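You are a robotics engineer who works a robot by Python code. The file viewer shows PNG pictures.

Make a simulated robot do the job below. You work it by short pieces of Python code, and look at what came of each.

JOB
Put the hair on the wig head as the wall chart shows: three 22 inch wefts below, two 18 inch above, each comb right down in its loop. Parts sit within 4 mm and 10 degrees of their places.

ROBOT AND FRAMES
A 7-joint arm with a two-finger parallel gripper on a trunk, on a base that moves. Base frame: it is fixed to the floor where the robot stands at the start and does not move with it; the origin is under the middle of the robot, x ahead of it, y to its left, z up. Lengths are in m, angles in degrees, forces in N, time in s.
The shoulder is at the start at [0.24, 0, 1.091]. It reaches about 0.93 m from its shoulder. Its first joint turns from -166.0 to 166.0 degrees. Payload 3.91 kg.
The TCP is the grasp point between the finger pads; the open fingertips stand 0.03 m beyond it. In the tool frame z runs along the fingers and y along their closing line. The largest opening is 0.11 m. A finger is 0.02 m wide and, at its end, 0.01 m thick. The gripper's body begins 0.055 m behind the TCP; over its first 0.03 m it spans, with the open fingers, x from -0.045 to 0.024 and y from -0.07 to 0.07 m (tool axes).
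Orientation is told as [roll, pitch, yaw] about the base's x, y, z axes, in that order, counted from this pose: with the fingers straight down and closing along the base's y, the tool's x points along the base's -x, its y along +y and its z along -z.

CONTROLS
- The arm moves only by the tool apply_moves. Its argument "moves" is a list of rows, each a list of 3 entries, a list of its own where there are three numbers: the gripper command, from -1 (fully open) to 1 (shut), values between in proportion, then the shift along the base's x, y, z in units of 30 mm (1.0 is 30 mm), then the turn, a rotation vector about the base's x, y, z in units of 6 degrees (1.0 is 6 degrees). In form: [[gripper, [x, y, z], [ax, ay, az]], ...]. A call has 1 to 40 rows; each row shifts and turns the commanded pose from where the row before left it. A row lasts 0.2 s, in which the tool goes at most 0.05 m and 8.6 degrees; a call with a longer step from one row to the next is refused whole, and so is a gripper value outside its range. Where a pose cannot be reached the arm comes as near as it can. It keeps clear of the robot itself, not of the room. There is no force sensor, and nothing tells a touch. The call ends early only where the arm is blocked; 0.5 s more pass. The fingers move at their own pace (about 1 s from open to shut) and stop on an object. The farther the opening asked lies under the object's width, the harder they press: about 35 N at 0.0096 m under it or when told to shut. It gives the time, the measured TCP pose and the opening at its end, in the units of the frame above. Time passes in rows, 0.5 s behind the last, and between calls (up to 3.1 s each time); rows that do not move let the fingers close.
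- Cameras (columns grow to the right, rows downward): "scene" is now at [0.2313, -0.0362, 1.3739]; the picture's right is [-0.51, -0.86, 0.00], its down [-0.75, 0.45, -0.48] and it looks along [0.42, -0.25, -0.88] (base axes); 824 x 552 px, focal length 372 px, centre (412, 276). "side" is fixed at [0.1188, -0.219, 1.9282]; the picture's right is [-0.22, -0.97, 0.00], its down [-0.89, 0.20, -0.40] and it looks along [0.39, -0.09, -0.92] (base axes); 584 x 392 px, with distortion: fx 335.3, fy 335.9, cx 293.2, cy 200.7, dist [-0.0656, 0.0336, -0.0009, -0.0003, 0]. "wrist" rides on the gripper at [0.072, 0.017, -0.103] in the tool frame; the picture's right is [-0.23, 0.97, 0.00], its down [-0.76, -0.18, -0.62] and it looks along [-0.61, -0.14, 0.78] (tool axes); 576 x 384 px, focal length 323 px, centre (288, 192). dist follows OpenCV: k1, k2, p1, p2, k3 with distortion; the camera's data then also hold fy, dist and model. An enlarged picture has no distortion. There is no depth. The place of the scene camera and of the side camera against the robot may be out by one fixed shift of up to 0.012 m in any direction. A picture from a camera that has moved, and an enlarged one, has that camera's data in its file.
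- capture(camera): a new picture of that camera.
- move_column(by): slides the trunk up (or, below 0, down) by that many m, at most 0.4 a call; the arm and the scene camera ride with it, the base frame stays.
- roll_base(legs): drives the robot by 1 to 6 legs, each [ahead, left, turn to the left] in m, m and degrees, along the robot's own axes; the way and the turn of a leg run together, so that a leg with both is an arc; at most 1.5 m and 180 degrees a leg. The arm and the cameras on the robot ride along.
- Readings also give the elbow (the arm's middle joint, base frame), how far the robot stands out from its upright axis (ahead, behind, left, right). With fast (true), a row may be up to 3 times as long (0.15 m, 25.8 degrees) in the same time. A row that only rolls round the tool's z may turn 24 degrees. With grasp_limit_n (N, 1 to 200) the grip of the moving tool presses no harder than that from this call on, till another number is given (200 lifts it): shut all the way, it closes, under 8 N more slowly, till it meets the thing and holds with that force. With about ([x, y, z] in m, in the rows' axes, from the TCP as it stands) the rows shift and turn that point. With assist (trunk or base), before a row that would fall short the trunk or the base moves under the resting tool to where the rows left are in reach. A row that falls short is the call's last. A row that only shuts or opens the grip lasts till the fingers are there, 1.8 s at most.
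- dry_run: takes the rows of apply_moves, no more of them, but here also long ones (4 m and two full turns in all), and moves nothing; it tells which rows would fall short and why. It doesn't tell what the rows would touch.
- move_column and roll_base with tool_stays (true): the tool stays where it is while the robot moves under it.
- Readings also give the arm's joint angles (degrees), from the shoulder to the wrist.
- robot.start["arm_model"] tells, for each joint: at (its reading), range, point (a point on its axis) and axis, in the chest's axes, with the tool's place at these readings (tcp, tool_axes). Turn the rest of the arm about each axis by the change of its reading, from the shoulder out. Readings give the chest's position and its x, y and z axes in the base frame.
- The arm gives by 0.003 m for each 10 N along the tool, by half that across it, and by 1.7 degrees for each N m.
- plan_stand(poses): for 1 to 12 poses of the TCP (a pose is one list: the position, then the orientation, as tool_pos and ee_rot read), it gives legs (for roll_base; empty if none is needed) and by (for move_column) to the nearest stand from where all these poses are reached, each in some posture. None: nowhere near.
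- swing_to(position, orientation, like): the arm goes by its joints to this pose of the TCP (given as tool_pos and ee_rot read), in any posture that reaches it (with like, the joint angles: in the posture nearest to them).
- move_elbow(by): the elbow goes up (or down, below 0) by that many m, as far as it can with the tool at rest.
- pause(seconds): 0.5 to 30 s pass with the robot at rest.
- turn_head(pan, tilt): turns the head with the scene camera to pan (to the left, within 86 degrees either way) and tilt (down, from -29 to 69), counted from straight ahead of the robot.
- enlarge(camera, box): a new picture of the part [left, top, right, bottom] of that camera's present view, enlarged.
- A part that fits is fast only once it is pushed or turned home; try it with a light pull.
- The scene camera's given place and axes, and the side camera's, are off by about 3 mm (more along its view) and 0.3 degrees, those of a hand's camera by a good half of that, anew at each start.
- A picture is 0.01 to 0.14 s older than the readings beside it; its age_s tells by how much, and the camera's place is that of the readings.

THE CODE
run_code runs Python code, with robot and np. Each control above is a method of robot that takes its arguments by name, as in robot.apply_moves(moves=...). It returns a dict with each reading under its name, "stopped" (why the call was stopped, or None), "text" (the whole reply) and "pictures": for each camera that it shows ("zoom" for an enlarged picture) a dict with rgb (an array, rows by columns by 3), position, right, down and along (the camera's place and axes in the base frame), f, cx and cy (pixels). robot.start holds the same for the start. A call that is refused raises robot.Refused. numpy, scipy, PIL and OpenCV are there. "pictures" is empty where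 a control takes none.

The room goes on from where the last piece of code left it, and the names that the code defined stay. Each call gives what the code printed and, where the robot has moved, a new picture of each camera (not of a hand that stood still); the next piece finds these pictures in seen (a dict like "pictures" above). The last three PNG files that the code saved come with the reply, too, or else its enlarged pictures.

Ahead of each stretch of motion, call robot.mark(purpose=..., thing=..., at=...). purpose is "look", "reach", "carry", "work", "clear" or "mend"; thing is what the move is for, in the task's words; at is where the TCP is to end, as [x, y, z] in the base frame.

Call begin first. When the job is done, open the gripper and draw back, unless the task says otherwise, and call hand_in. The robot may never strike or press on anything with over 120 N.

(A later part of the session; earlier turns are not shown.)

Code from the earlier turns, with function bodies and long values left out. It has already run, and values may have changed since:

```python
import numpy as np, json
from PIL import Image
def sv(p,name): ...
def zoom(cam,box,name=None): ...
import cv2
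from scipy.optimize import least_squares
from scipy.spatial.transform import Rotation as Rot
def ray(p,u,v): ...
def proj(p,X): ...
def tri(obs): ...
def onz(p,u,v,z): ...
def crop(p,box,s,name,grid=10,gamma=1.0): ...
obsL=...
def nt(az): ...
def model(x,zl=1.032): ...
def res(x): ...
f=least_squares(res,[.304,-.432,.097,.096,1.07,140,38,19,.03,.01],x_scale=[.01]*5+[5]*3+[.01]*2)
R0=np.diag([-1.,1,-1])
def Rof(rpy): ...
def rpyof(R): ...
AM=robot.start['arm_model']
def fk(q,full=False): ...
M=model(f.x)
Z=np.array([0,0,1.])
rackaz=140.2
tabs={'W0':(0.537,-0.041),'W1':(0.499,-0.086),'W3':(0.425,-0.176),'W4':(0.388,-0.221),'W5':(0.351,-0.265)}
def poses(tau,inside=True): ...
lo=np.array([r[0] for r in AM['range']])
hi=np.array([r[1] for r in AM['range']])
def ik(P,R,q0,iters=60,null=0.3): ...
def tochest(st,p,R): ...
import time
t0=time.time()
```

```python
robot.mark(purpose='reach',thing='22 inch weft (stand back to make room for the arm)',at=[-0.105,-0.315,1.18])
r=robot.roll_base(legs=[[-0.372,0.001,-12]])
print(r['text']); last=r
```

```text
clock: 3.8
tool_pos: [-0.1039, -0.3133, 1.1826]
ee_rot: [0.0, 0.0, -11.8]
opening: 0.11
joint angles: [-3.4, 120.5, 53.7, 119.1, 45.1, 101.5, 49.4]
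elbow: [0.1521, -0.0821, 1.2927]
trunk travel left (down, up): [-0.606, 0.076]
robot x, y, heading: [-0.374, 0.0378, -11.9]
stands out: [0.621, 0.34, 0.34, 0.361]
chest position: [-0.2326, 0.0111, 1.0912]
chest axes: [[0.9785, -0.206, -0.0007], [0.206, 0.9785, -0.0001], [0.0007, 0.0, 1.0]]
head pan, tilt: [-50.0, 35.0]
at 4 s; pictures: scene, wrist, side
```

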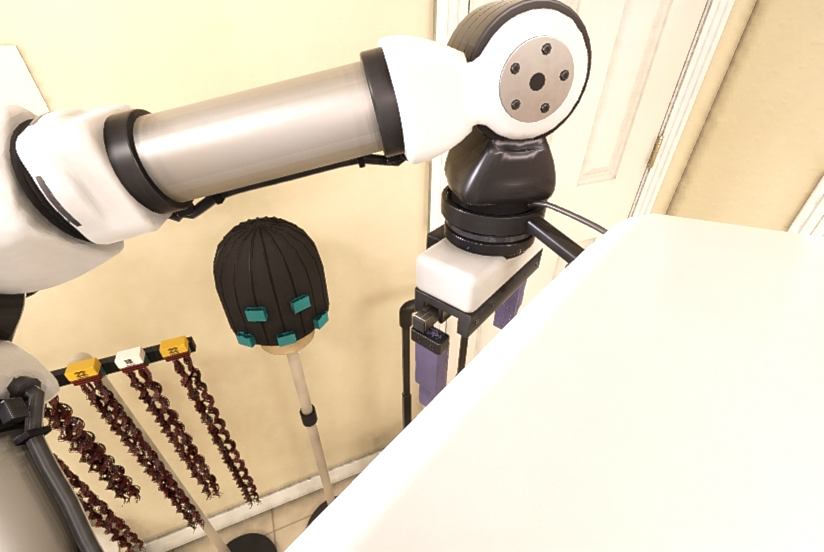

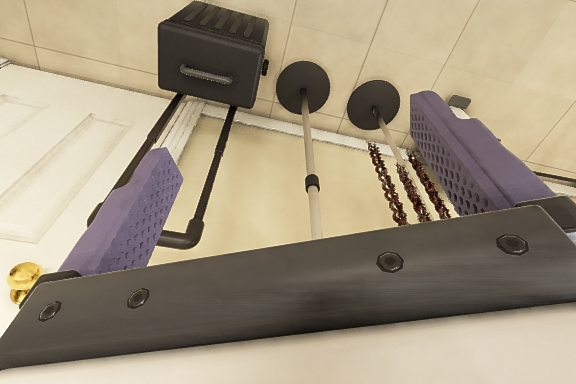

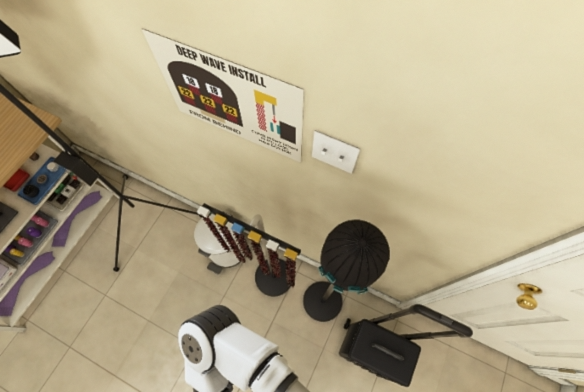

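```python
S2={}
S2['head']=zoom('scene',[215,270,353,362],'a.png')
S2['rack']=zoom('scene',[60,310,198,402],'b.png')
S2['srack']=zoom('side',[240,220,310,267],'c.png')
S2['full']=seen['scene']; S2['side']=seen['side']
for k in ['head','rack','srack']: p=S2[k]; print(k,p['f'],p['cx'],p['cy'],p['rgb'].shape,p['position'])
```

```text
head 2220.9 1176.3 37.2 (552, 824, 3) [-0.1577 -0.0815  1.4128]
rack 2220.9 2101.8 -201.7 (552, 824, 3) [-0.1577 -0.0815  1.4128]
srack 2777.9 443.1 -159.8 (391, 584, 3) [ 0.1188 -0.219   1.9282]
at 4 s; pictures: a.png, b.png, c.png
```

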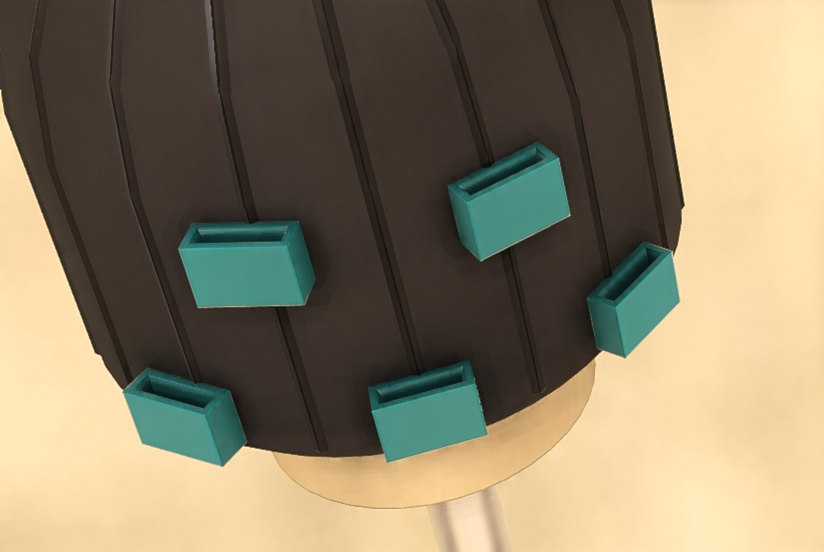

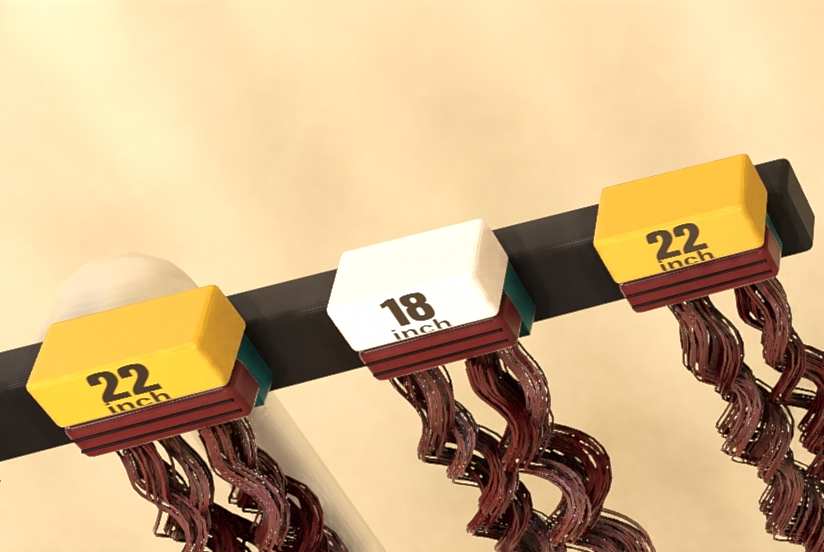

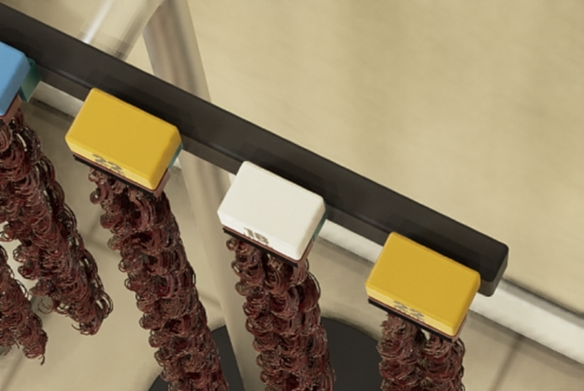

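```python
hs=S2['head']
obsS={'L1':{(-1,-1):(146,367),(-1,1):(124,392),(1,1):(206,410),(1,-1):(229,388)},
'U1':{(-1,-1):(191,222),(-1,1):(179,247),(1,1):(287,246),(1,-1):(299,221)},
'L2':{(-1,-1):(369,387),(-1,1):(372,411),(1,1):(474,384),(1,-1):(470,360)},
'U2':{(-1,-1):(447,185),(-1,1):(466,203),(1,1):(559,159),(1,-1):(541,141)},
'L3':{(-1,-1):(587,297),(-1,1):(611,307),(1,1):(671,252),(1,-1):(647,242)}}
for n,(p,cs) in obsL.items():
    pts={}
    for k,uv in cs.items():
        X,e=tri([(p,*uv),(hs,*obsS[n][k])]);pts[k]=X;print(n,k,X,e)
print('U1 bottom',onz(hs,198,307,1.06))
rk,sr=S2['rack'],S2['srack']
for n,a,b in [('W3 BL',(50,323),(92,86)),('W3 BR',(217,283),(179,127)),('W3 FL',(25,385),(65,139)),('W3 FR',(203,342),(151,181)),
 ('W4 BL',(342,253),(244,159)),('W4 BR',(483,218),(325,197)),('W4 FL',(326,311),(217,212)),('W4 FR',(474,274),(297,251)),
 ('W5 BL',(602,187),(391,231)),('W5 BR',(748,152),(481,273)),('W5 FL',(593,243),(365,285)),('W5 FR',(745,207),(454,327)),('bar end back',(787,158),(509,246))]:
    print(n,*tri([(rk,*a),(sr,*b)]))
```

```text
L1 (-1, -1) [ 0.3047 -0.3439  0.986 ] [0.0, 0.0]
L1 (-1, 1) [ 0.3033 -0.3344  0.985 ] [0.4, 0.4]
L1 (1, 1) [ 0.276  -0.3387  0.9872] [0.4, 0.4]
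L1 (1, -1) [ 0.2777 -0.3484  0.9864] [0.2, 0.2]
U1 (-1, -1) [ 0.273  -0.3502  1.0457] [0.0, 0.0]
U1 (-1, 1) [ 0.2682 -0.3418  1.0455] [0.1, 0.1]
U1 (1, 1) [ 0.2446 -0.3553  1.0453] [0.1, 0.1]
U1 (1, -1) [ 0.2494 -0.364   1.0452] [0.0, 0.0]
L2 (-1, -1) [ 0.245  -0.3672  0.9858] [0.1, 0.1]
L2 (-1, 1) [ 0.2376 -0.3611  0.9856] [0.2, 0.2]
L2 (1, 1) [ 0.2207 -0.382   0.9854] [0.1, 0.1]
L2 (1, -1) [ 0.2284 -0.3884  0.9855] [0.2, 0.2]
U2 (-1, -1) [ 0.2255 -0.3927  1.0459] [0.1, 0.1]
U2 (-1, 1) [ 0.2163 -0.3896  1.0455] [0.0, 0.0]
U2 (1, 1) [ 0.2078 -0.4159  1.045 ] [0.2, 0.2]
U2 (1, -1) [ 0.2169 -0.4192  1.0456] [0.1, 0.1]
L3 (1, -1) [ 0.2175 -0.4517  0.9854] [0.1, 0.1]
L3 (1, 1) [ 0.2079 -0.4517  0.9856] [0.6, 0.6]
L3 (-1, 1) [ 0.2065 -0.4234  0.987 ] [0.7, 0.7]
U1 bottom [ 0.2301 -0.3184  1.06  ]
W3 BL [ 0.4463 -0.1692  1.0046] [1.0, 1.0]
W3 BR [ 0.4251 -0.1956  1.0043] [0.5, 0.5]
W3 FL [ 0.4293 -0.1566  1.0051] [0.8, 0.8]
W3 FR [ 0.4079 -0.1831  1.0045] [1.1, 1.1]
W4 BL [ 0.4087 -0.2155  1.0042] [0.7, 0.7]
W4 BR [ 0.3893 -0.2395  1.0045] [0.2, 0.2]
W4 FL [ 0.3922 -0.2028  1.0044] [0.7, 0.7]
W4 FR [ 0.3726 -0.2267  1.0045] [0.7, 0.7]
W5 BL [ 0.372  -0.2594  1.0056] [0.7, 0.7]
W5 BR [ 0.3511 -0.2857  1.0052] [0.4, 0.4]
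W5 FL [ 0.3557 -0.2466  1.0053] [0.5, 0.5]
W5 FR [ 0.3352 -0.2729  1.0041] [0.6, 0.6]
bar end back [ 0.363  -0.2987  0.9865] [0.3, 0.3]
at 4 s; pictures: none, as the robot has not moved
```

```python
TAU=35.
def axes(az,tau=TAU):
    N,T=nt(az);t=np.radians(tau)
    return N,T,-np.sin(t)*N-np.cos(t)*Z,np.cos(t)*N-np.sin(t)*Z
def gcmd(w): return float(np.clip(1-2*w/0.11,-1,1))
def campose(p):
    return np.array(p['position']),np.c_[p['right'],p['down'],p['along']]
CMD={'p':np.array(last['tool_pos'],float),'e':np.array(last['ee_rot'],float),'g':-1.}
def plan(wps,g=None,vmax=0.035,wmax=7.5,nmin=2,ease=True,gspan=(0,0.7),blend=0.0):
    # wps: list of (pos, rpy); polyline, corners rounded by blend (m)
    X=np.array([np.r_[CMD['p'],CMD['e']]]+[np.r_[p,e] for p,e in wps])
    if blend>0 and len(X)>2:
        Y=[X[0]]
        for i in range(1,len(X)-1):
            d0=np.linalg.norm(X[i,:3]-X[i-1,:3]);d1=np.linalg.norm(X[i+1,:3]-X[i,:3])
            A=X[i]+(X[i-1]-X[i])*min(blend/d0,0.5);B=X[i]+(X[i+1]-X[i])*min(blend/d1,0.5)
            for s in np.linspace(0,1,9): Y.append((1-s)**2*A+2*s*(1-s)*X[i]+s*s*B)
        Y.append(X[-1]);X=np.array(Y)
    c=[max(np.linalg.norm(b[:3]-a[:3])/vmax,np.degrees(Rot.from_matrix(Rof(b[3:])@Rof(a[3:]).T).magnitude())/wmax,1e-9) for a,b in zip(X[:-1],X[1:])]
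    S=np.r_[0,np.cumsum(c)];L=S[-1]
    n=max(nmin,int(np.ceil(L)))
    while True:
        k=np.arange(n)+.5; w=np.minimum(1,np.minimum(k,n-k)/3.) if ease else np.ones(n)
        w=w/w.sum()*L
        if w.max()<=1.0001: break
        n+=1
    s=np.r_[0,np.cumsum(w)]
    Q=np.array([np.interp(s,S,X[:,j]) for j in range(6)]).T
    g1=CMD['g'] if g is None else g; rows=[]
    for i in range(n):
        u=np.clip(((i+1)/n-gspan[0])/(gspan[1]-gspan[0]),0,1)
        rv=Rot.from_matrix(Rof(Q[i+1,3:])@Rof(Q[i,3:]).T).as_rotvec(degrees=True)
        rows.append([float(CMD['g']+(g1-CMD['g'])*u),((Q[i+1,:3]-Q[i,:3])/0.03).tolist(),(rv/6).tolist()])
    return rows,Q[-1],g1
LOG=[]
def go(wps,g=None,dry=False,extra=0,kw={},**k):
    global last
    rows,end,g1=plan(wps,g,**k)
    rows+=[[g1,[0,0,0],[0,0,0]]]*extra
    d=robot.dry_run(moves=rows)['text']
    if dry or 'every row is in reach' not in d: print(len(rows),'rows; dry:',d); return None
    r=robot.apply_moves(moves=rows,**kw); last=r
    CMD.update(p=end[:3].copy(),e=end[3:].copy(),g=g1)
    LOG.append((dict(CMD),r))
    print(len(rows),'rows; t',r['clock'],'stopped',r['stopped'],'| pos',r['tool_pos'],'err mm',((np.array(r['tool_pos'])-CMD['p'])*1000).round(1),'rot',r['ee_rot'],'open',r['opening'],'q',r['joint angles'],'chest',r['chest position'])
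    return r
def fkbase(r):
    p,R=fk(r['joint angles']);C=np.array(r['chest axes']).T
    return np.array(r['chest position'])+C@p,C@R
print(fkbase(last)[0],last['tool_pos'],rpyof(fkbase(last)[1]))
for r,w in ((robot.start,robot.start['pictures']['wrist']),(last,seen['wrist'])):
    Rt=Rof(r['ee_rot']);c,Rc=campose(w)
    print(Rt.T@(c-r['tool_pos']),'\n',Rt.T@Rc)
RAZ=140.7
TAB={'W5':np.array([0.3535,-0.2661,1.0048]),'W4':np.array([0.3907,-0.2211,1.0048]),'W3':np.array([0.4271,-0.1761,1.0048]),'W1':np.array([0.5006,-0.0863,1.0048]),'W0':np.array([0.5373,-0.0414,1.0048])}
def grasp_tcp(top,az=RAZ):
    N,T,a,n=axes(az); return top-0.0095*Z+0.005*n-0.020*a
N,T,a,n=axes(RAZ)
pre=grasp_tcp(TAB['W5'])-0.045*a
print(pre)
go([(pre,[0,TAU,RAZ])],g=gcmd(0.05),dry=True)
```

```text
[-0.1035 -0.3131  1.1828] [-0.1039, -0.3133, 1.1826] [  0.026    0.0313 -11.9577]
[ 0.0712  0.0179 -0.1046] 
 [[-0.2292 -0.7614 -0.6064]
 [ 0.9734 -0.178  -0.1443]
 [ 0.0019 -0.6233  0.7819]]
[ 0.0727  0.0173 -0.1016] 
 [[-0.2288 -0.7606 -0.6075]
 [ 0.9735 -0.1786 -0.1428]
 [ 0.0001 -0.6241  0.7813]]
[ 0.3215 -0.2399  1.0457]
24 rows; dry: every row is in reach
at 4 s; pictures: scene, wrist, side
```

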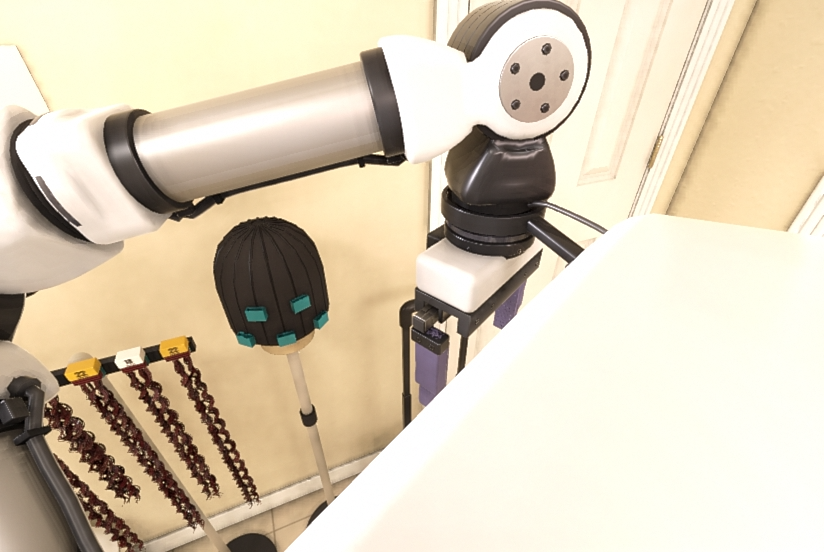

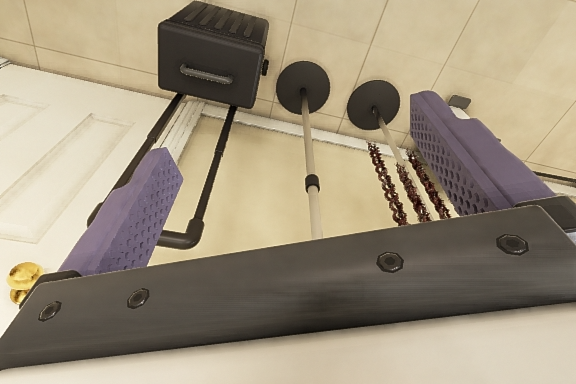

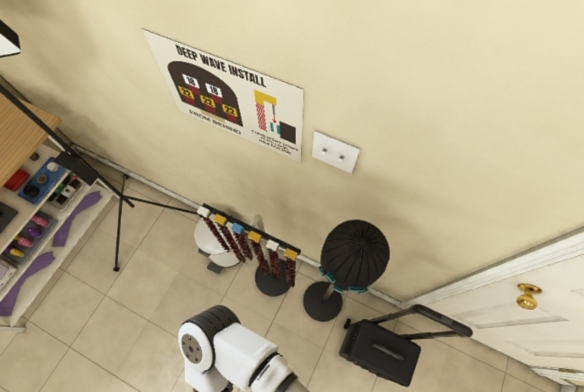

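```python
pre=grasp_tcp(TAB['W5'])-0.05*a
robot.mark(purpose='reach',thing='22 inch weft',at=grasp_tcp(TAB['W5']).tolist())
r=go([(pre,[0,TAU,RAZ])],g=gcmd(0.05))
print(fkbase(r)[0],rpyof(fkbase(r)[1]))
```

```text
24 rows; t 8.9 stopped None | pos [0.3178, -0.2383, 1.05] err mm [-1.5 -0.2  0.2] rot [0.1, 35.0, 140.5] open 0.0502 q [-52.7, 106.9, 79.1, 121.2, 95.2, 65.4, -48.2] chest [-0.2354, 0.0119, 1.0936]
[ 0.3174 -0.2373  1.0499] [ -0.0343  34.8283 140.5825]
at 9 s; pictures: scene, wrist, side
```

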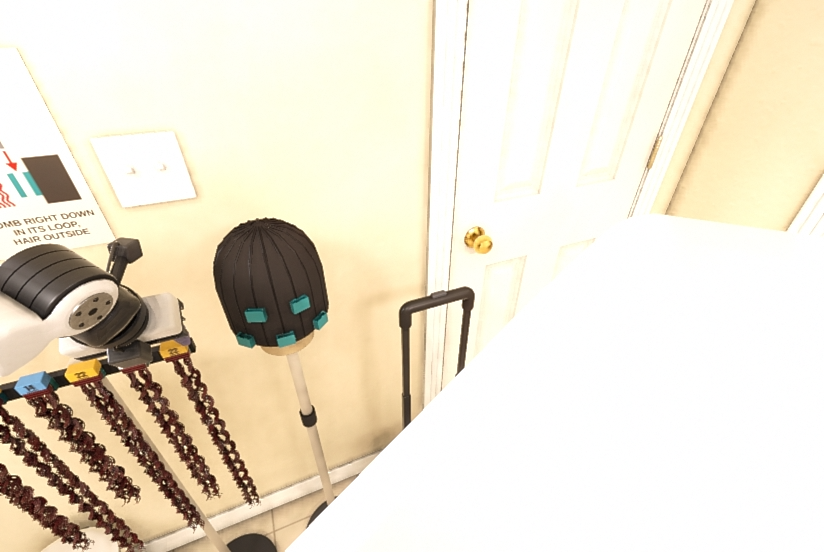

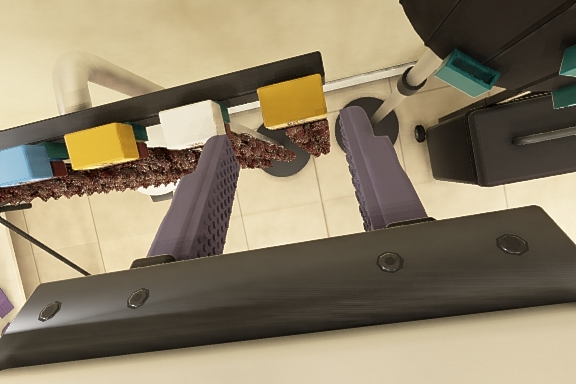

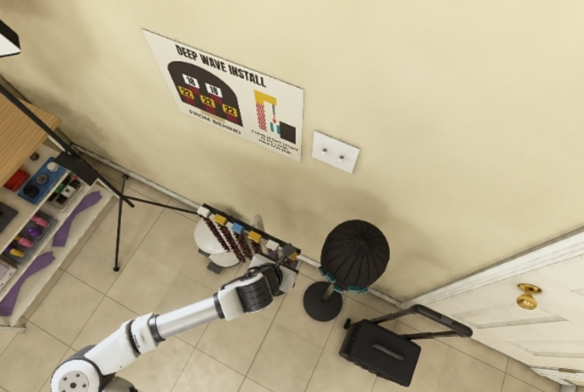

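```python
S3={'full':seen['wrist']}
S3['w5']=zoom('wrist',[240,60,384,156])
S3['w3']=zoom('wrist',[50,80,245,210])
S3['l1']=zoom('wrist',[420,30,576,134])
print({k:v for k,v in S3['full'].items() if k!='rgb'}, S3['w5']['position'])
LOOP={'L1':(np.array([0.2904,-0.3414,0.9857]),99.3),'L2':(np.array([0.2329,-0.3747,0.9857]),140.8),'L3':(np.array([0.2120,-0.4377,0.9857]),182.4),'U1':(np.array([0.2588,-0.3528,1.0455]),120.1),'U2':(np.array([0.2166,-0.4044,1.0455]),161.6)}
def rect(c,az,W,D):
    N,T=nt(az); return np.array([c+s*T*W/2+r*N*D/2 for s,r in [(-1,-1),(-1,1),(1,1),(1,-1)]])
def overlay(p,polys,name,s=2,col=(255,0,255),gamma=1):
    im=cv2.resize(p['rgb'],None,fx=s,fy=s,interpolation=cv2.INTER_CUBIC)
    if gamma!=1: im=(255*(im/255.)**gamma).astype(np.uint8)
    im=np.ascontiguousarray(im)
    for P in polys:
        uv=proj(p,P)*s-0.5
        cv2.polylines(im,[(uv*16).round().astype(np.int32)],True,col,1,cv2.LINE_AA,4)
    Image.fromarray(im).save(name)
polys=[rect(TAB[k],RAZ,0.034 if k not in('W4','W0') else .031,0.021) for k in TAB]+[rect(c,az,.0275,.0097) for c,az in LOOP.values()]
overlay(S3['w5'],polys,'a.png');overlay(S3['w3'],polys,'b.png');overlay(S3['l1'],polys,'c.png')
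```

```text
{'position': array([ 0.3063, -0.2508,  1.1756]), 'right': array([-0.7619, -0.6346, -0.13  ]), 'down': array([-0.6458,  0.7598,  0.0757]), 'along': array([ 0.0506,  0.1416, -0.9886]), 'f': 323.2, 'cx': 288.0, 'cy': 192.0, 'age_s': 0.04} [ 0.3063 -0.2508  1.1756]
at 9 s; pictures: a.png, b.png, c.png
```

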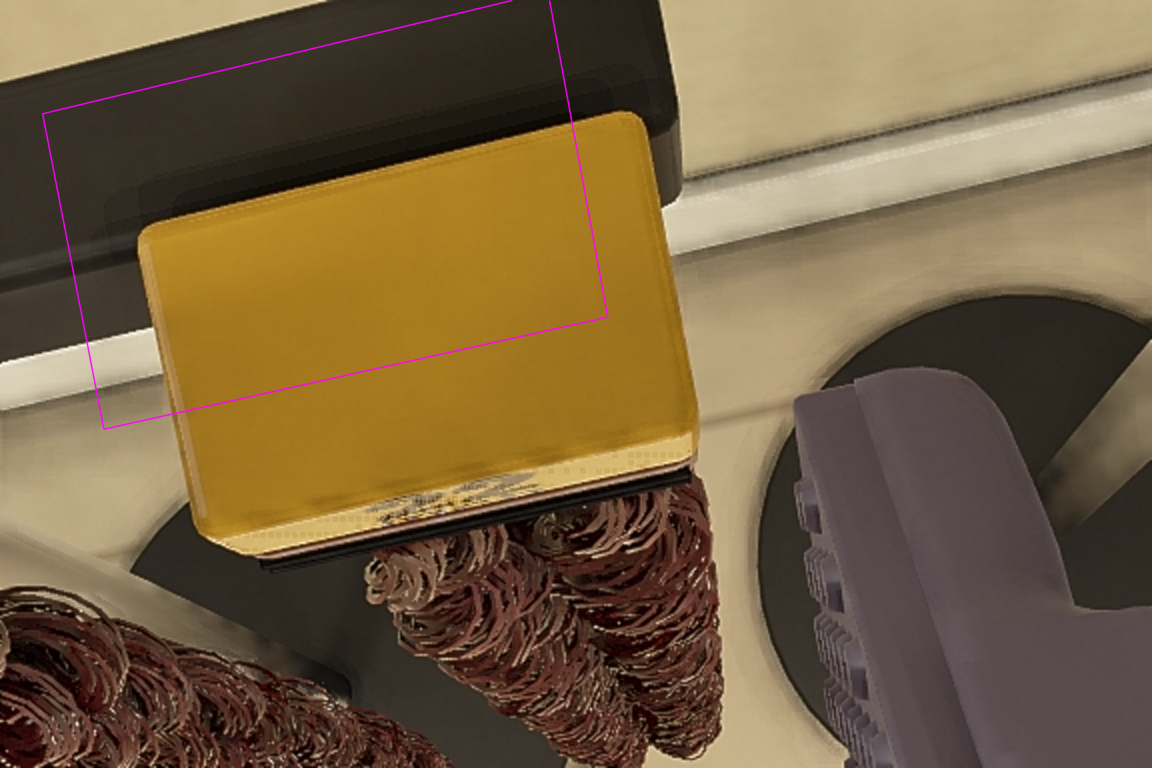

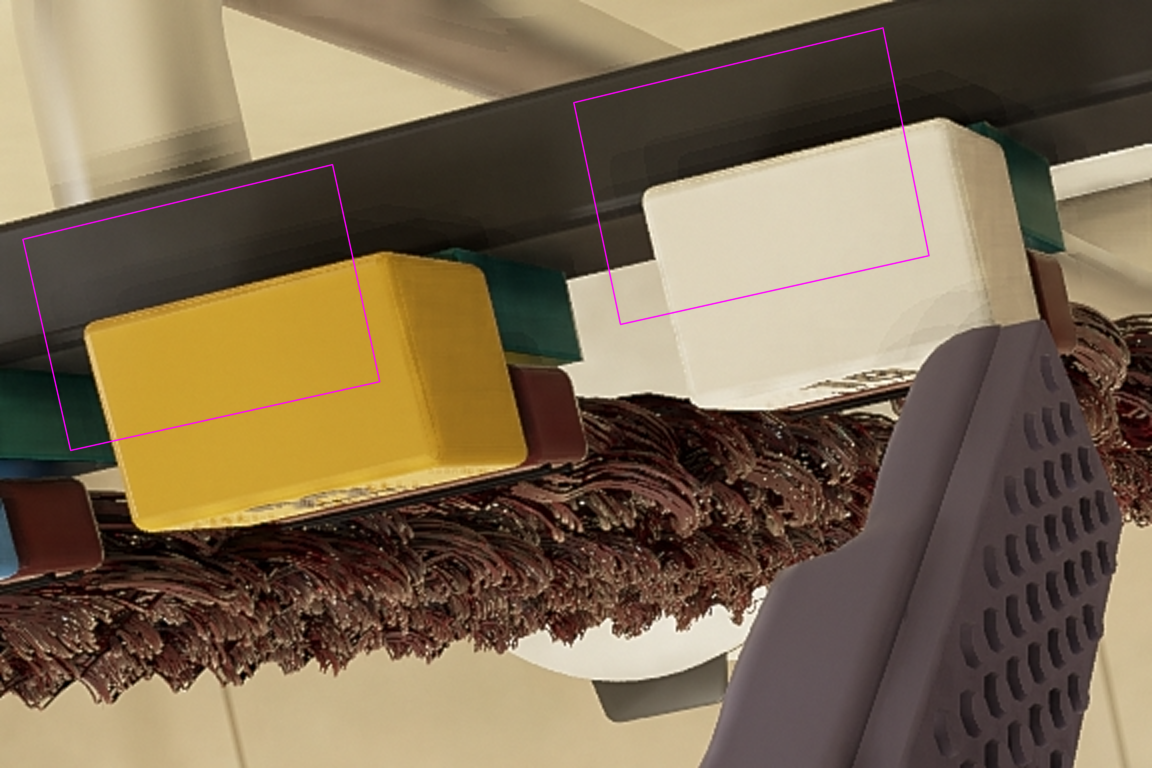

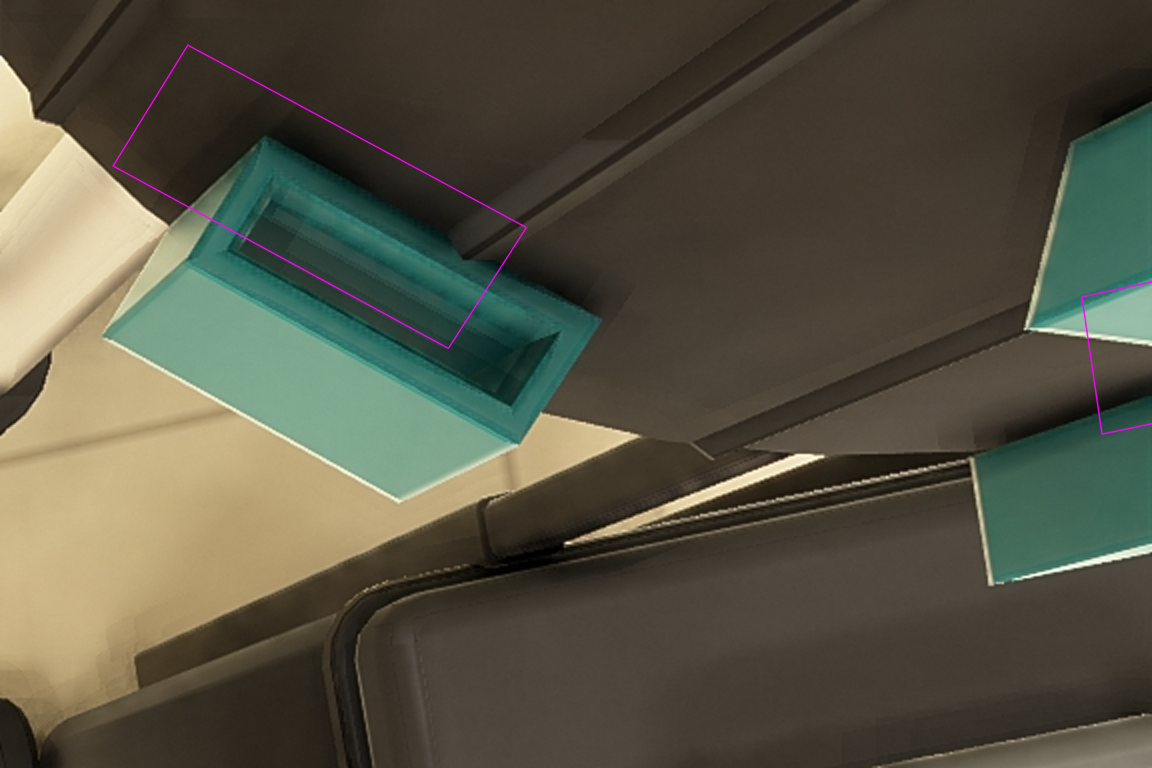

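```python
ob=[('w5','W5',[(136,228),(195,541),(699,428),(640,107)]),('w3','W3',[(82,324),(135,532),(436,458),(388,249)]),('w3','W4',[(641,189),(692,405),None,(945,116)]),('l1','L1',[(265,136),(189,262),(519,445),(600,320)])]
def res(x):
    e=[]
    for k,n_,uv in ob:
        P=rect(TAB[n_],RAZ,x[3] if n_!='W4' else x[4],x[5]) if n_[0]=='W' else rect(*LOOP[n_],x[6],x[7])
        for X,w in zip(P+x[:3],uv):
            if w: e+=list((proj(S3[k],X)[0]-(np.array(w)+.5)/2)/S3[k]['f']*180)
    return np.array(e)
f=least_squares(res,[0,0,0,.034,.031,.021,.0275,.0097],x_scale=.001);print(f.x*1000,f.fun.round(2))
SH=f.x[:3]
# loop height
for s,uv in ((1,(104,336)),(2,(399,502))):
    X=rect(*LOOP['L1'],f.x[6],f.x[7])[s]+SH
    g=least_squares(lambda h:proj(S3['l1'],X-h[0]*Z)[0]-(np.array(uv)+.5)/2,[.02]);print('h',g.x,g.fun)
zt=0.9857+SH[2]
c,az=LOOP['L1'];N,T=nt(az)
for uv in [(272,184),(229,250),(512,404),(557,332)]:
    X=onz(S3['l1'],*(np.array(uv)+.5)/2,zt)-c-SH;print('mouth',(X@T*1000).round(1),(X@N*1000).round(1))
S3['ft']=zoom('wrist',[195,95,387,223],'a.png')
S3['side3']=zoom('wrist',[96,112,192,176],'b.png')
S3['sc']=zoom('scene',[90,290,228,382],'c.png')
```

```text
[-9.2573  2.0015 -0.3255 33.6636 30.0082 20.6344 27.1653 10.0762] [-0.18  0.08 -0.13 -0.19 -0.34  0.17 -0.29  0.34  0.25 -0.68 -0.36 -0.79  0.24 -0.05  0.43 -0.39  0.03 -0.56 -0.49 -0.43 -0.3  -0.3   0.34  0.79
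  0.18  0.69  0.31  0.56  0.36  0.58]
h [0.0189] [2.7526 3.1635]
h [0.0199] [1.7732 3.7459]
mouth -12.0 -2.9
mouth -12.1 2.5
mouth 11.1 2.5
mouth 10.9 -3.3
at 9 s; pictures: a.png, b.png, c.png
```

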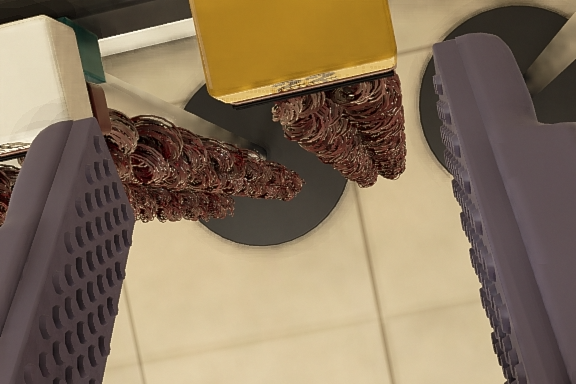

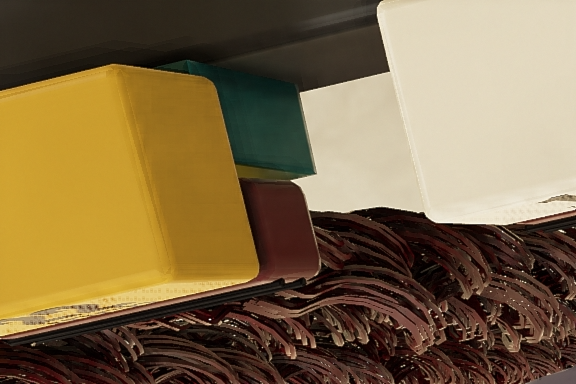

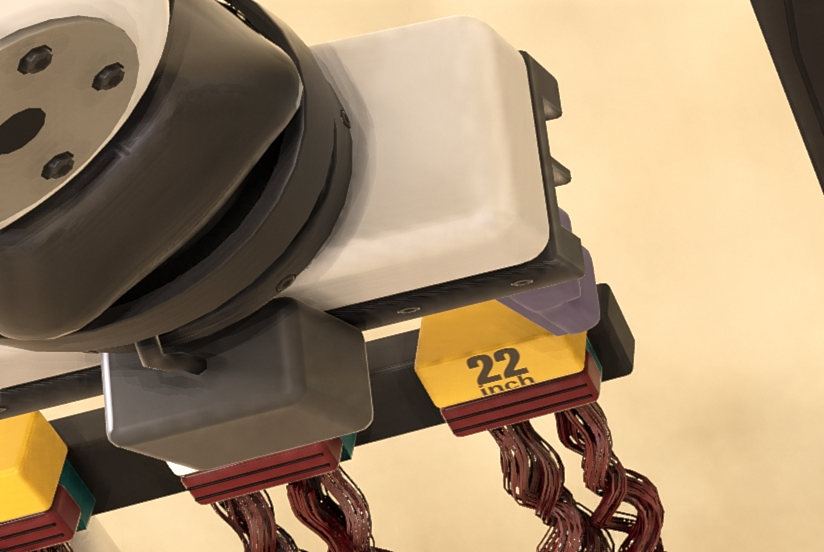

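```python
tc=np.array([0.072,0.017,-0.103])
RC=np.array([[-0.229,-0.761,-0.607],[0.9734,-0.1785,-0.1432],[0.0,-0.6236,0.7817]]);u_,s_,v_=np.linalg.svd(RC);RC=u_@v_
def toolcam(p,tc=tc,RC=RC): return dict(position=tc,right=RC[:,0],down=RC[:,1],along=RC[:,2],f=p['f'],cx=p['cx'],cy=p['cy'],rgb=p['rgb'])
S3['fl']=zoom('wrist',[180,115,276,179]);S3['fr']=zoom('wrist',[310,90,406,154])
def finger(s,w): return np.array([[0.01,s*w/2,0.03],[-0.01,s*w/2,0.03],[-0.01,s*w/2,0.0],[0.01,s*w/2,0.0]])
overlay(toolcam(S3['fl']),[finger(-1,.0502),finger(1,.0502)],'a.png')
overlay(toolcam(S3['fr']),[finger(-1,.0502),finger(1,.0502)],'b.png')
overlay(toolcam(robot.start['pictures']['wrist']),[finger(-1,.11),finger(1,.11)],'c.png')
Rt=Rof(last['ee_rot']);c,Rc=campose(S3['full']);print(Rt.T@(c-last['tool_pos']),Rt.T@Rc)
```

```text
[ 0.0713  0.0171 -0.1034] [[-0.2255 -0.7607 -0.6088]
 [ 0.9743 -0.1744 -0.1428]
 [ 0.0025 -0.6253  0.7803]]
at 9 s; pictures: a.png, b.png, c.png
```

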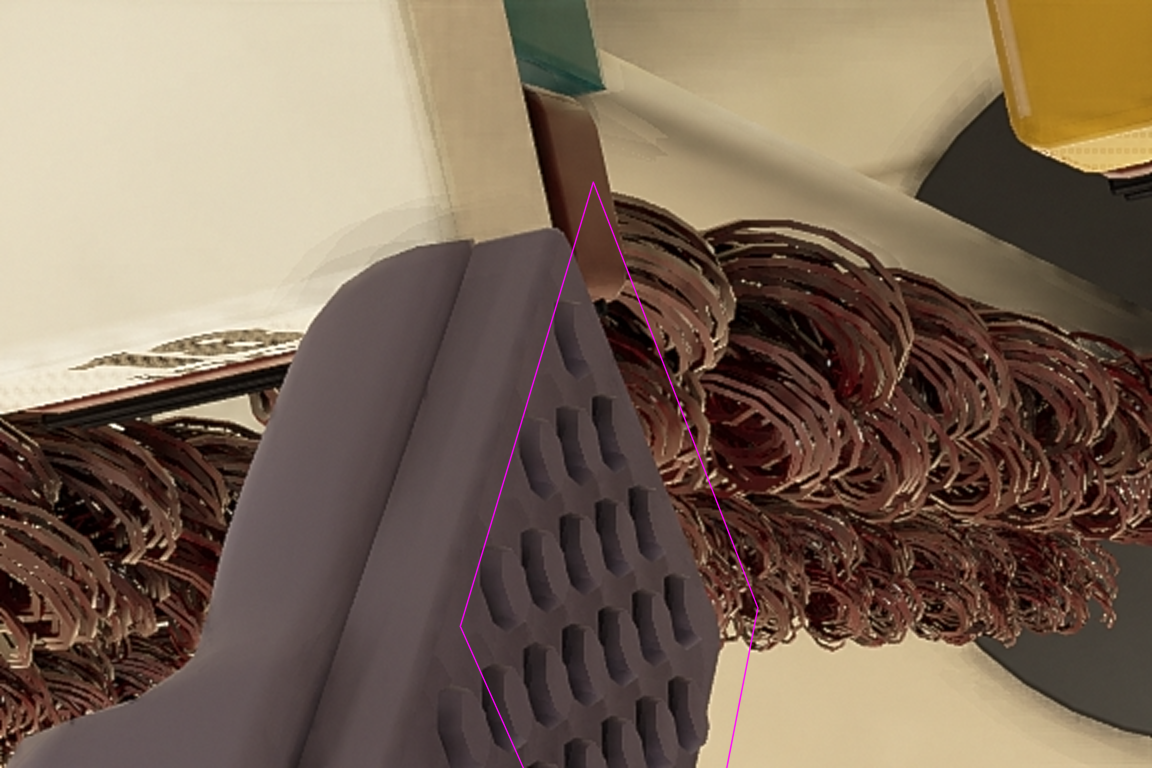

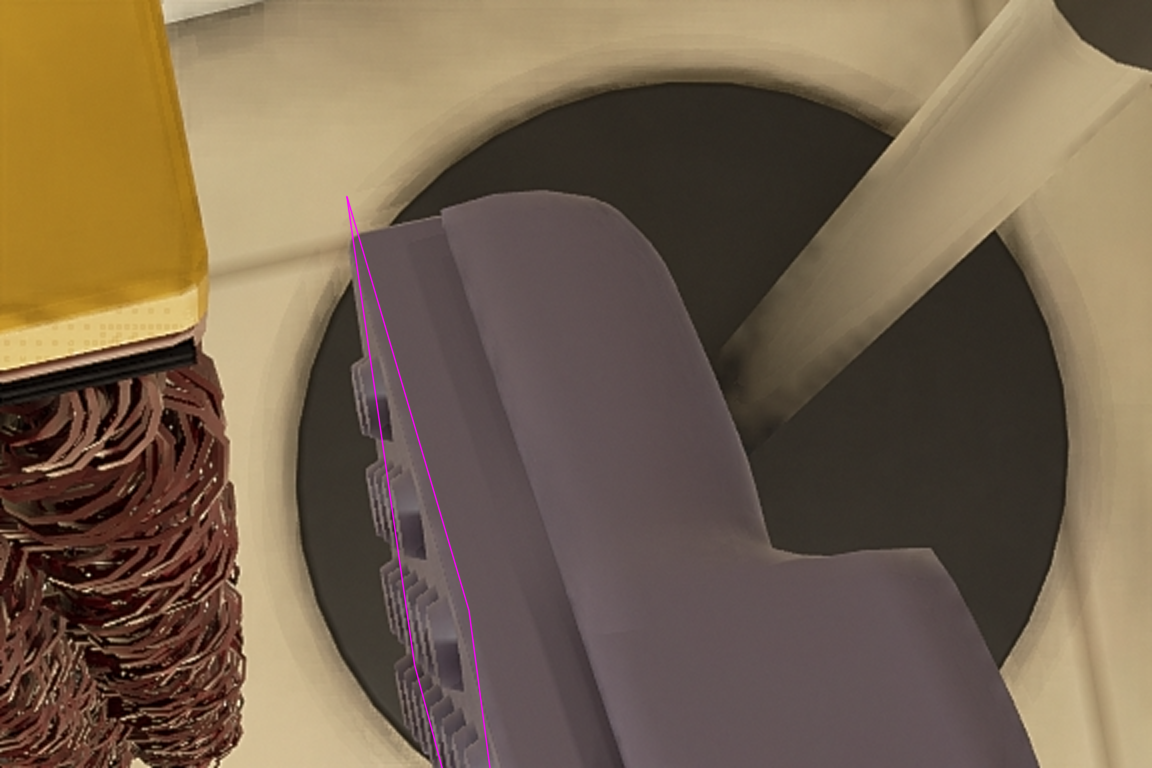

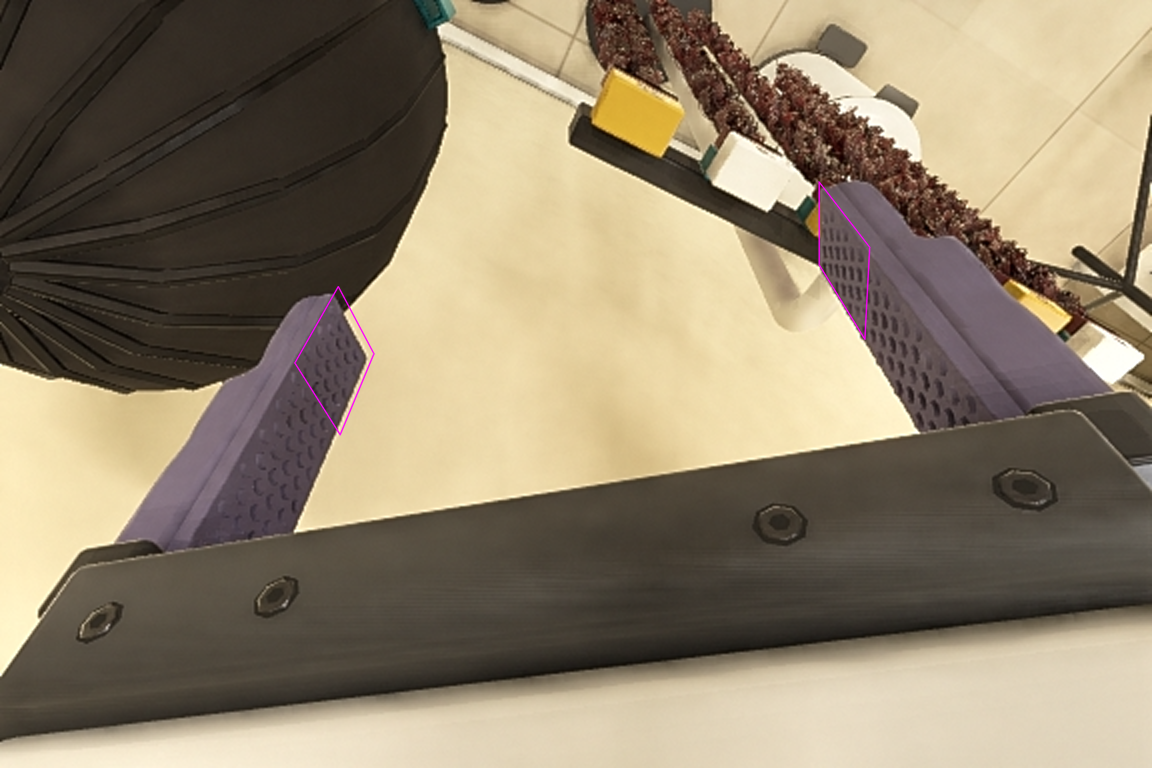

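```python
tc2=tc+np.array([0.0015,0.00065,0])
def cc(p,cmd=None):
    cmd=cmd or CMD; Rt=Rof(cmd['e']);Rc=Rt@RC
    return dict(position=cmd['p']+Rt@tc2,right=Rc[:,0],down=Rc[:,1],along=Rc[:,2],f=p['f'],cx=p['cx'],cy=p['cy'],rgb=p['rgb'])
def fitrect(p,uv,z,s=2):
    X=np.array([onz(p,*(np.array(w)+.5)/s,z) for w in uv]) # BL FL FR BR
    c=X.mean(0);t=(X[3]+X[2]-X[0]-X[1])/2;nn=(X[1]+X[2]-X[0]-X[3])/2
    return c,np.degrees(np.arctan2(-t[0],t[1]))%360,np.linalg.norm(t),np.linalg.norm(nn)
C3={k:cc(p) for k,p in S3.items() if k not in('sc',)}
for k,n_,uv in ob:
    if None in uv: continue
    print(n_,fitrect(C3[k],uv,1.0045 if n_[0]=='W' else 0.9855))
top5=fitrect(C3['w5'],ob[0][2],1.0045)[0]
print(grasp_tcp(top5),CMD['p'])
# side profile of W3 in its loop (right face), in the rack's frame
c3=fitrect(C3['w3'],ob[1][2],1.0045)[0];N,T=nt(RAZ)
def onplane(p,u,v,X0,nn):
    o,d=ray(p,u,v);return o+d*((X0-o)@nn)/(d@nn)
for nm,uv,w in [('tab back bottom',(214,78),.017),('tab front bottom',(260,279),.017),('loop back top',(187,60),.0136),('loop back bottom',(297,83),.0136),('loop front bottom',(316,175),.0136),('band back bottom',(300,183),.016),('band front bottom',(321,274),.016)]:
    X=onplane(C3['side3'],*uv,c3+w*T,T)-c3;print(nm,(X@N*1000).round(1),(X[2]*1000).round(1))
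```

```text
W5 (array([ 0.3473, -0.266 ,  1.0045]), np.float64(141.10280728807555), np.float64(0.034008665449469386), np.float64(0.02093087740515434))
W3 (array([ 0.4213, -0.1748,  1.0045]), np.float64(141.73773754336221), np.float64(0.03359362996315686), np.float64(0.02074722061783036))
L1 (array([ 0.2848, -0.3416,  0.9855]), np.float64(98.88774350395961), np.float64(0.027260012437844025), np.float64(0.010104921726943257))
[ 0.3353 -0.2562  1.0085] [ 0.3193 -0.2381  1.0498]
tab back bottom -10.8 -14.4
tab front bottom 10.0 -14.9
loop back top -13.5 -15.8
loop back bottom -13.7 -35.9
loop front bottom -3.2 -35.8
band back bottom -1.2 -28.0
band front bottom 8.9 -28.3
at 9 s; pictures: none, as the robot has not moved
```

```python
def grasp_tcp(top,az=RAZ):
    N,T,a,n=axes(az); return top-0.0078*Z+0.005*n-0.019*a
RAZ=141.1
G5=grasp_tcp(top5,RAZ)
robot.mark(purpose='reach',thing='22 inch weft',at=G5.tolist())
r=go([(G5,[0,TAU,RAZ])],vmax=0.015)
def boxpolys(top,az,W=.034,D=.021,Hh=.0156): return [rect(top,az,W,D),rect(top-Hh*Z,az,W,D)]
S4={'w':zoom('wrist',[200,70,392,198])}
overlay(cc(S4['w']),[rect(top5,RAZ,.034,.021)],'a.png')
S4['s']=zoom('scene',[110,300,248,392],'b.png')
```

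```text
6 rows; t 10.6 stopped None | pos [0.3348, -0.2562, 1.0093] err mm [-0.8  0.4 -0.1] rot [0.0, 34.8, 141.1] open 0.0502 q [-48.6, 104.6, 85.0, 118.9, 101.0, 63.1, -50.5] chest [-0.2354, 0.0119, 1.0936]
at 11 s; pictures: scene, wrist, side, a.png, b.png
```

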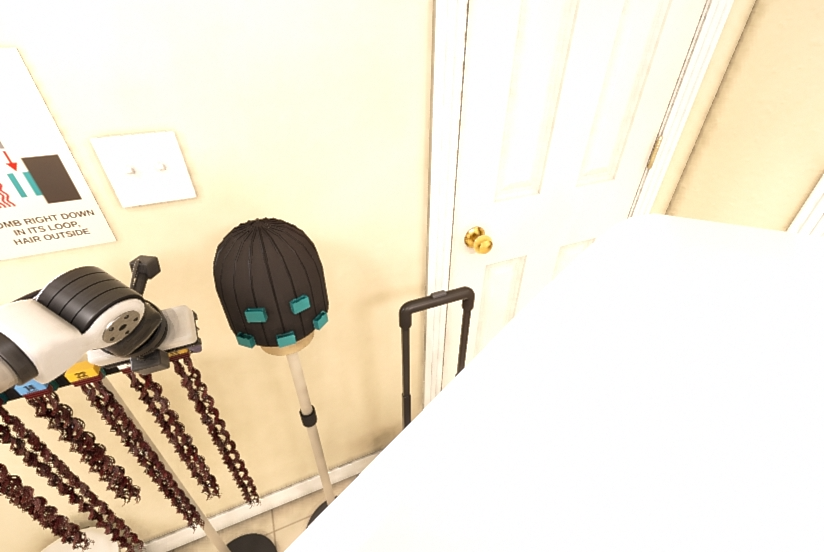

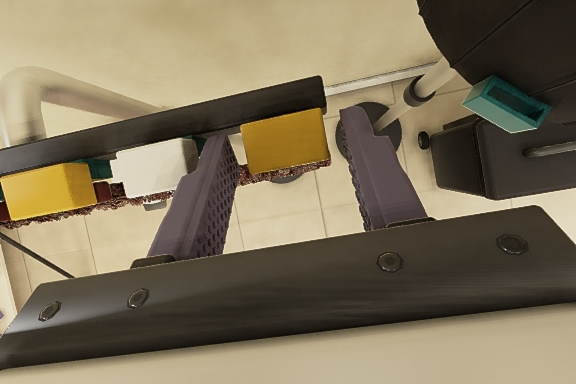

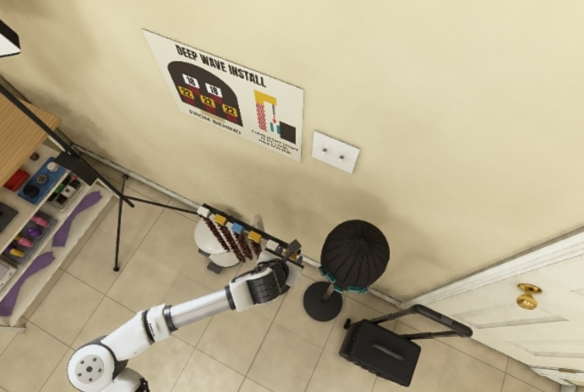

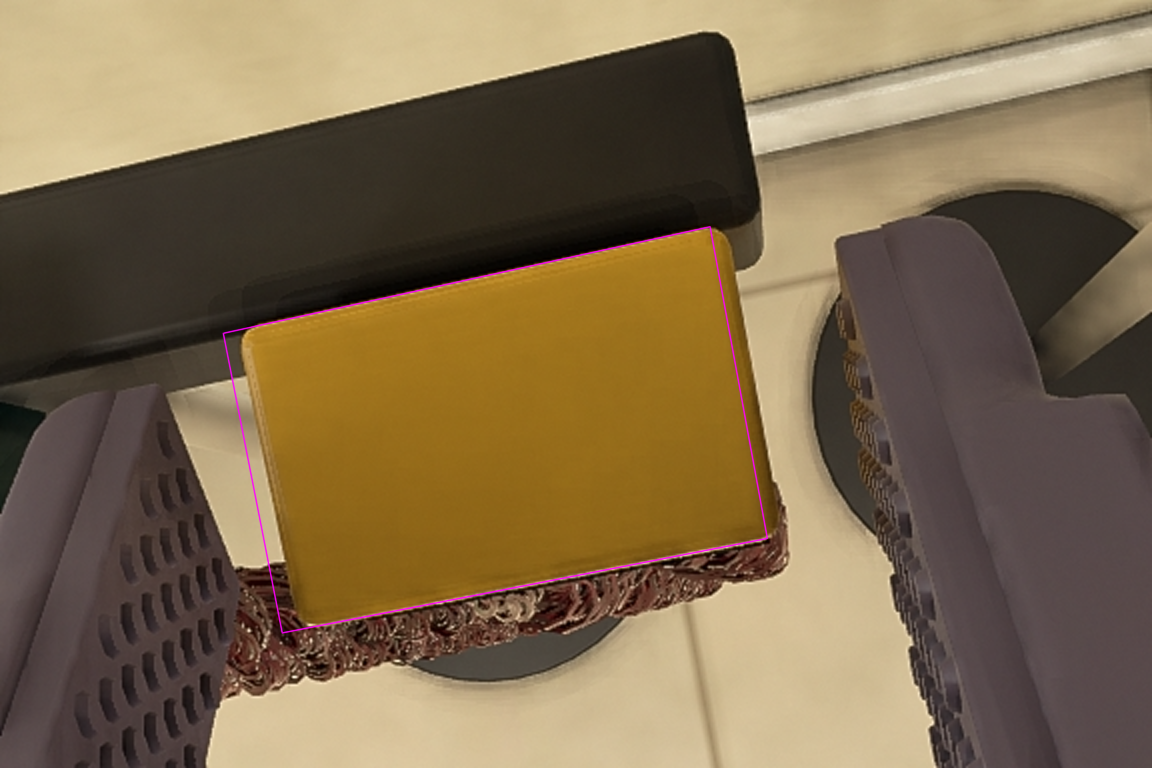

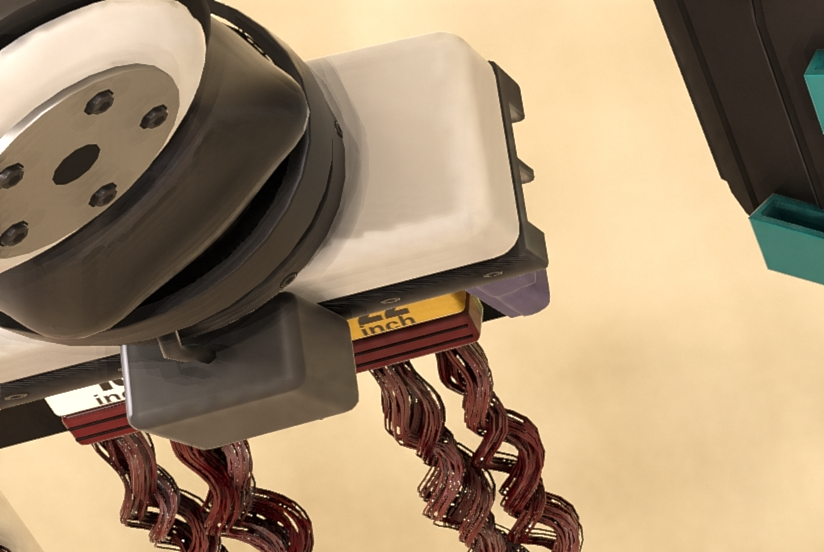

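```python
S4['l1']=zoom('wrist',[450,60,570,140]);S4['cmd']=dict(CMD)
top5b=fitrect(cc(S4['w']),[(239,330),(299,629),(782,535),(727,224)],1.0045);print(top5b,top5)
N,T=nt(RAZ)
G5=G5+T*((top5b[0]-top5)@T)
rows,end,g1=plan([(G5,[0,TAU,RAZ])],nmin=1)
rows=[[gcmd(0.042),rows[0][1],rows[0][2]],[1,[0,0,0],[0,0,0]]]
r=robot.apply_moves(moves=rows);last=r;CMD.update(p=G5.copy(),g=1.)
print(r['text'])
S5={'w':zoom('wrist',[200,70,392,198])}
overlay(cc(S5['w']),[rect(top5b[0],RAZ,.034,.021)],'a.png')
overlay(cc(S4['l1'],S4['cmd']),[rect(np.array([0.2848,-0.3416,0.9855]),98.9,.0273,.0101)],'b.png')
```

```text
(array([ 0.3466, -0.2669,  1.0045]), np.float64(141.05266633498488), np.float64(0.03388116856605554), np.float64(0.020922804882365986)) [ 0.3473 -0.266   1.0045]
clock: 11.5
tool_pos: [0.3345, -0.2576, 1.0093]
ee_rot: [0.0, 35.0, 141.1]
opening: 0.0331
joint angles: [-48.4, 104.6, 85.1, 118.9, 101.2, 63.1, -50.8]
elbow: [0.1629, 0.1688, 1.1861]
joints allow a turn about the tool's z of: [220.0, -150.0]
trunk travel left (down, up): [-0.606, 0.076]
robot x, y, heading: [-0.3707, 0.0413, -11.8]
stands out: [0.786, 0.34, 0.34, 0.34]
chest position: [-0.2355, 0.0119, 1.0937]
chest axes: [[0.9785, -0.2062, 0.0001], [0.2062, 0.9785, 0.0], [-0.0001, 0.0, 1.0]]
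head pan, tilt: [-50.0, 35.0]
at 12 s; pictures: scene, wrist, side, a.png, b.png
```

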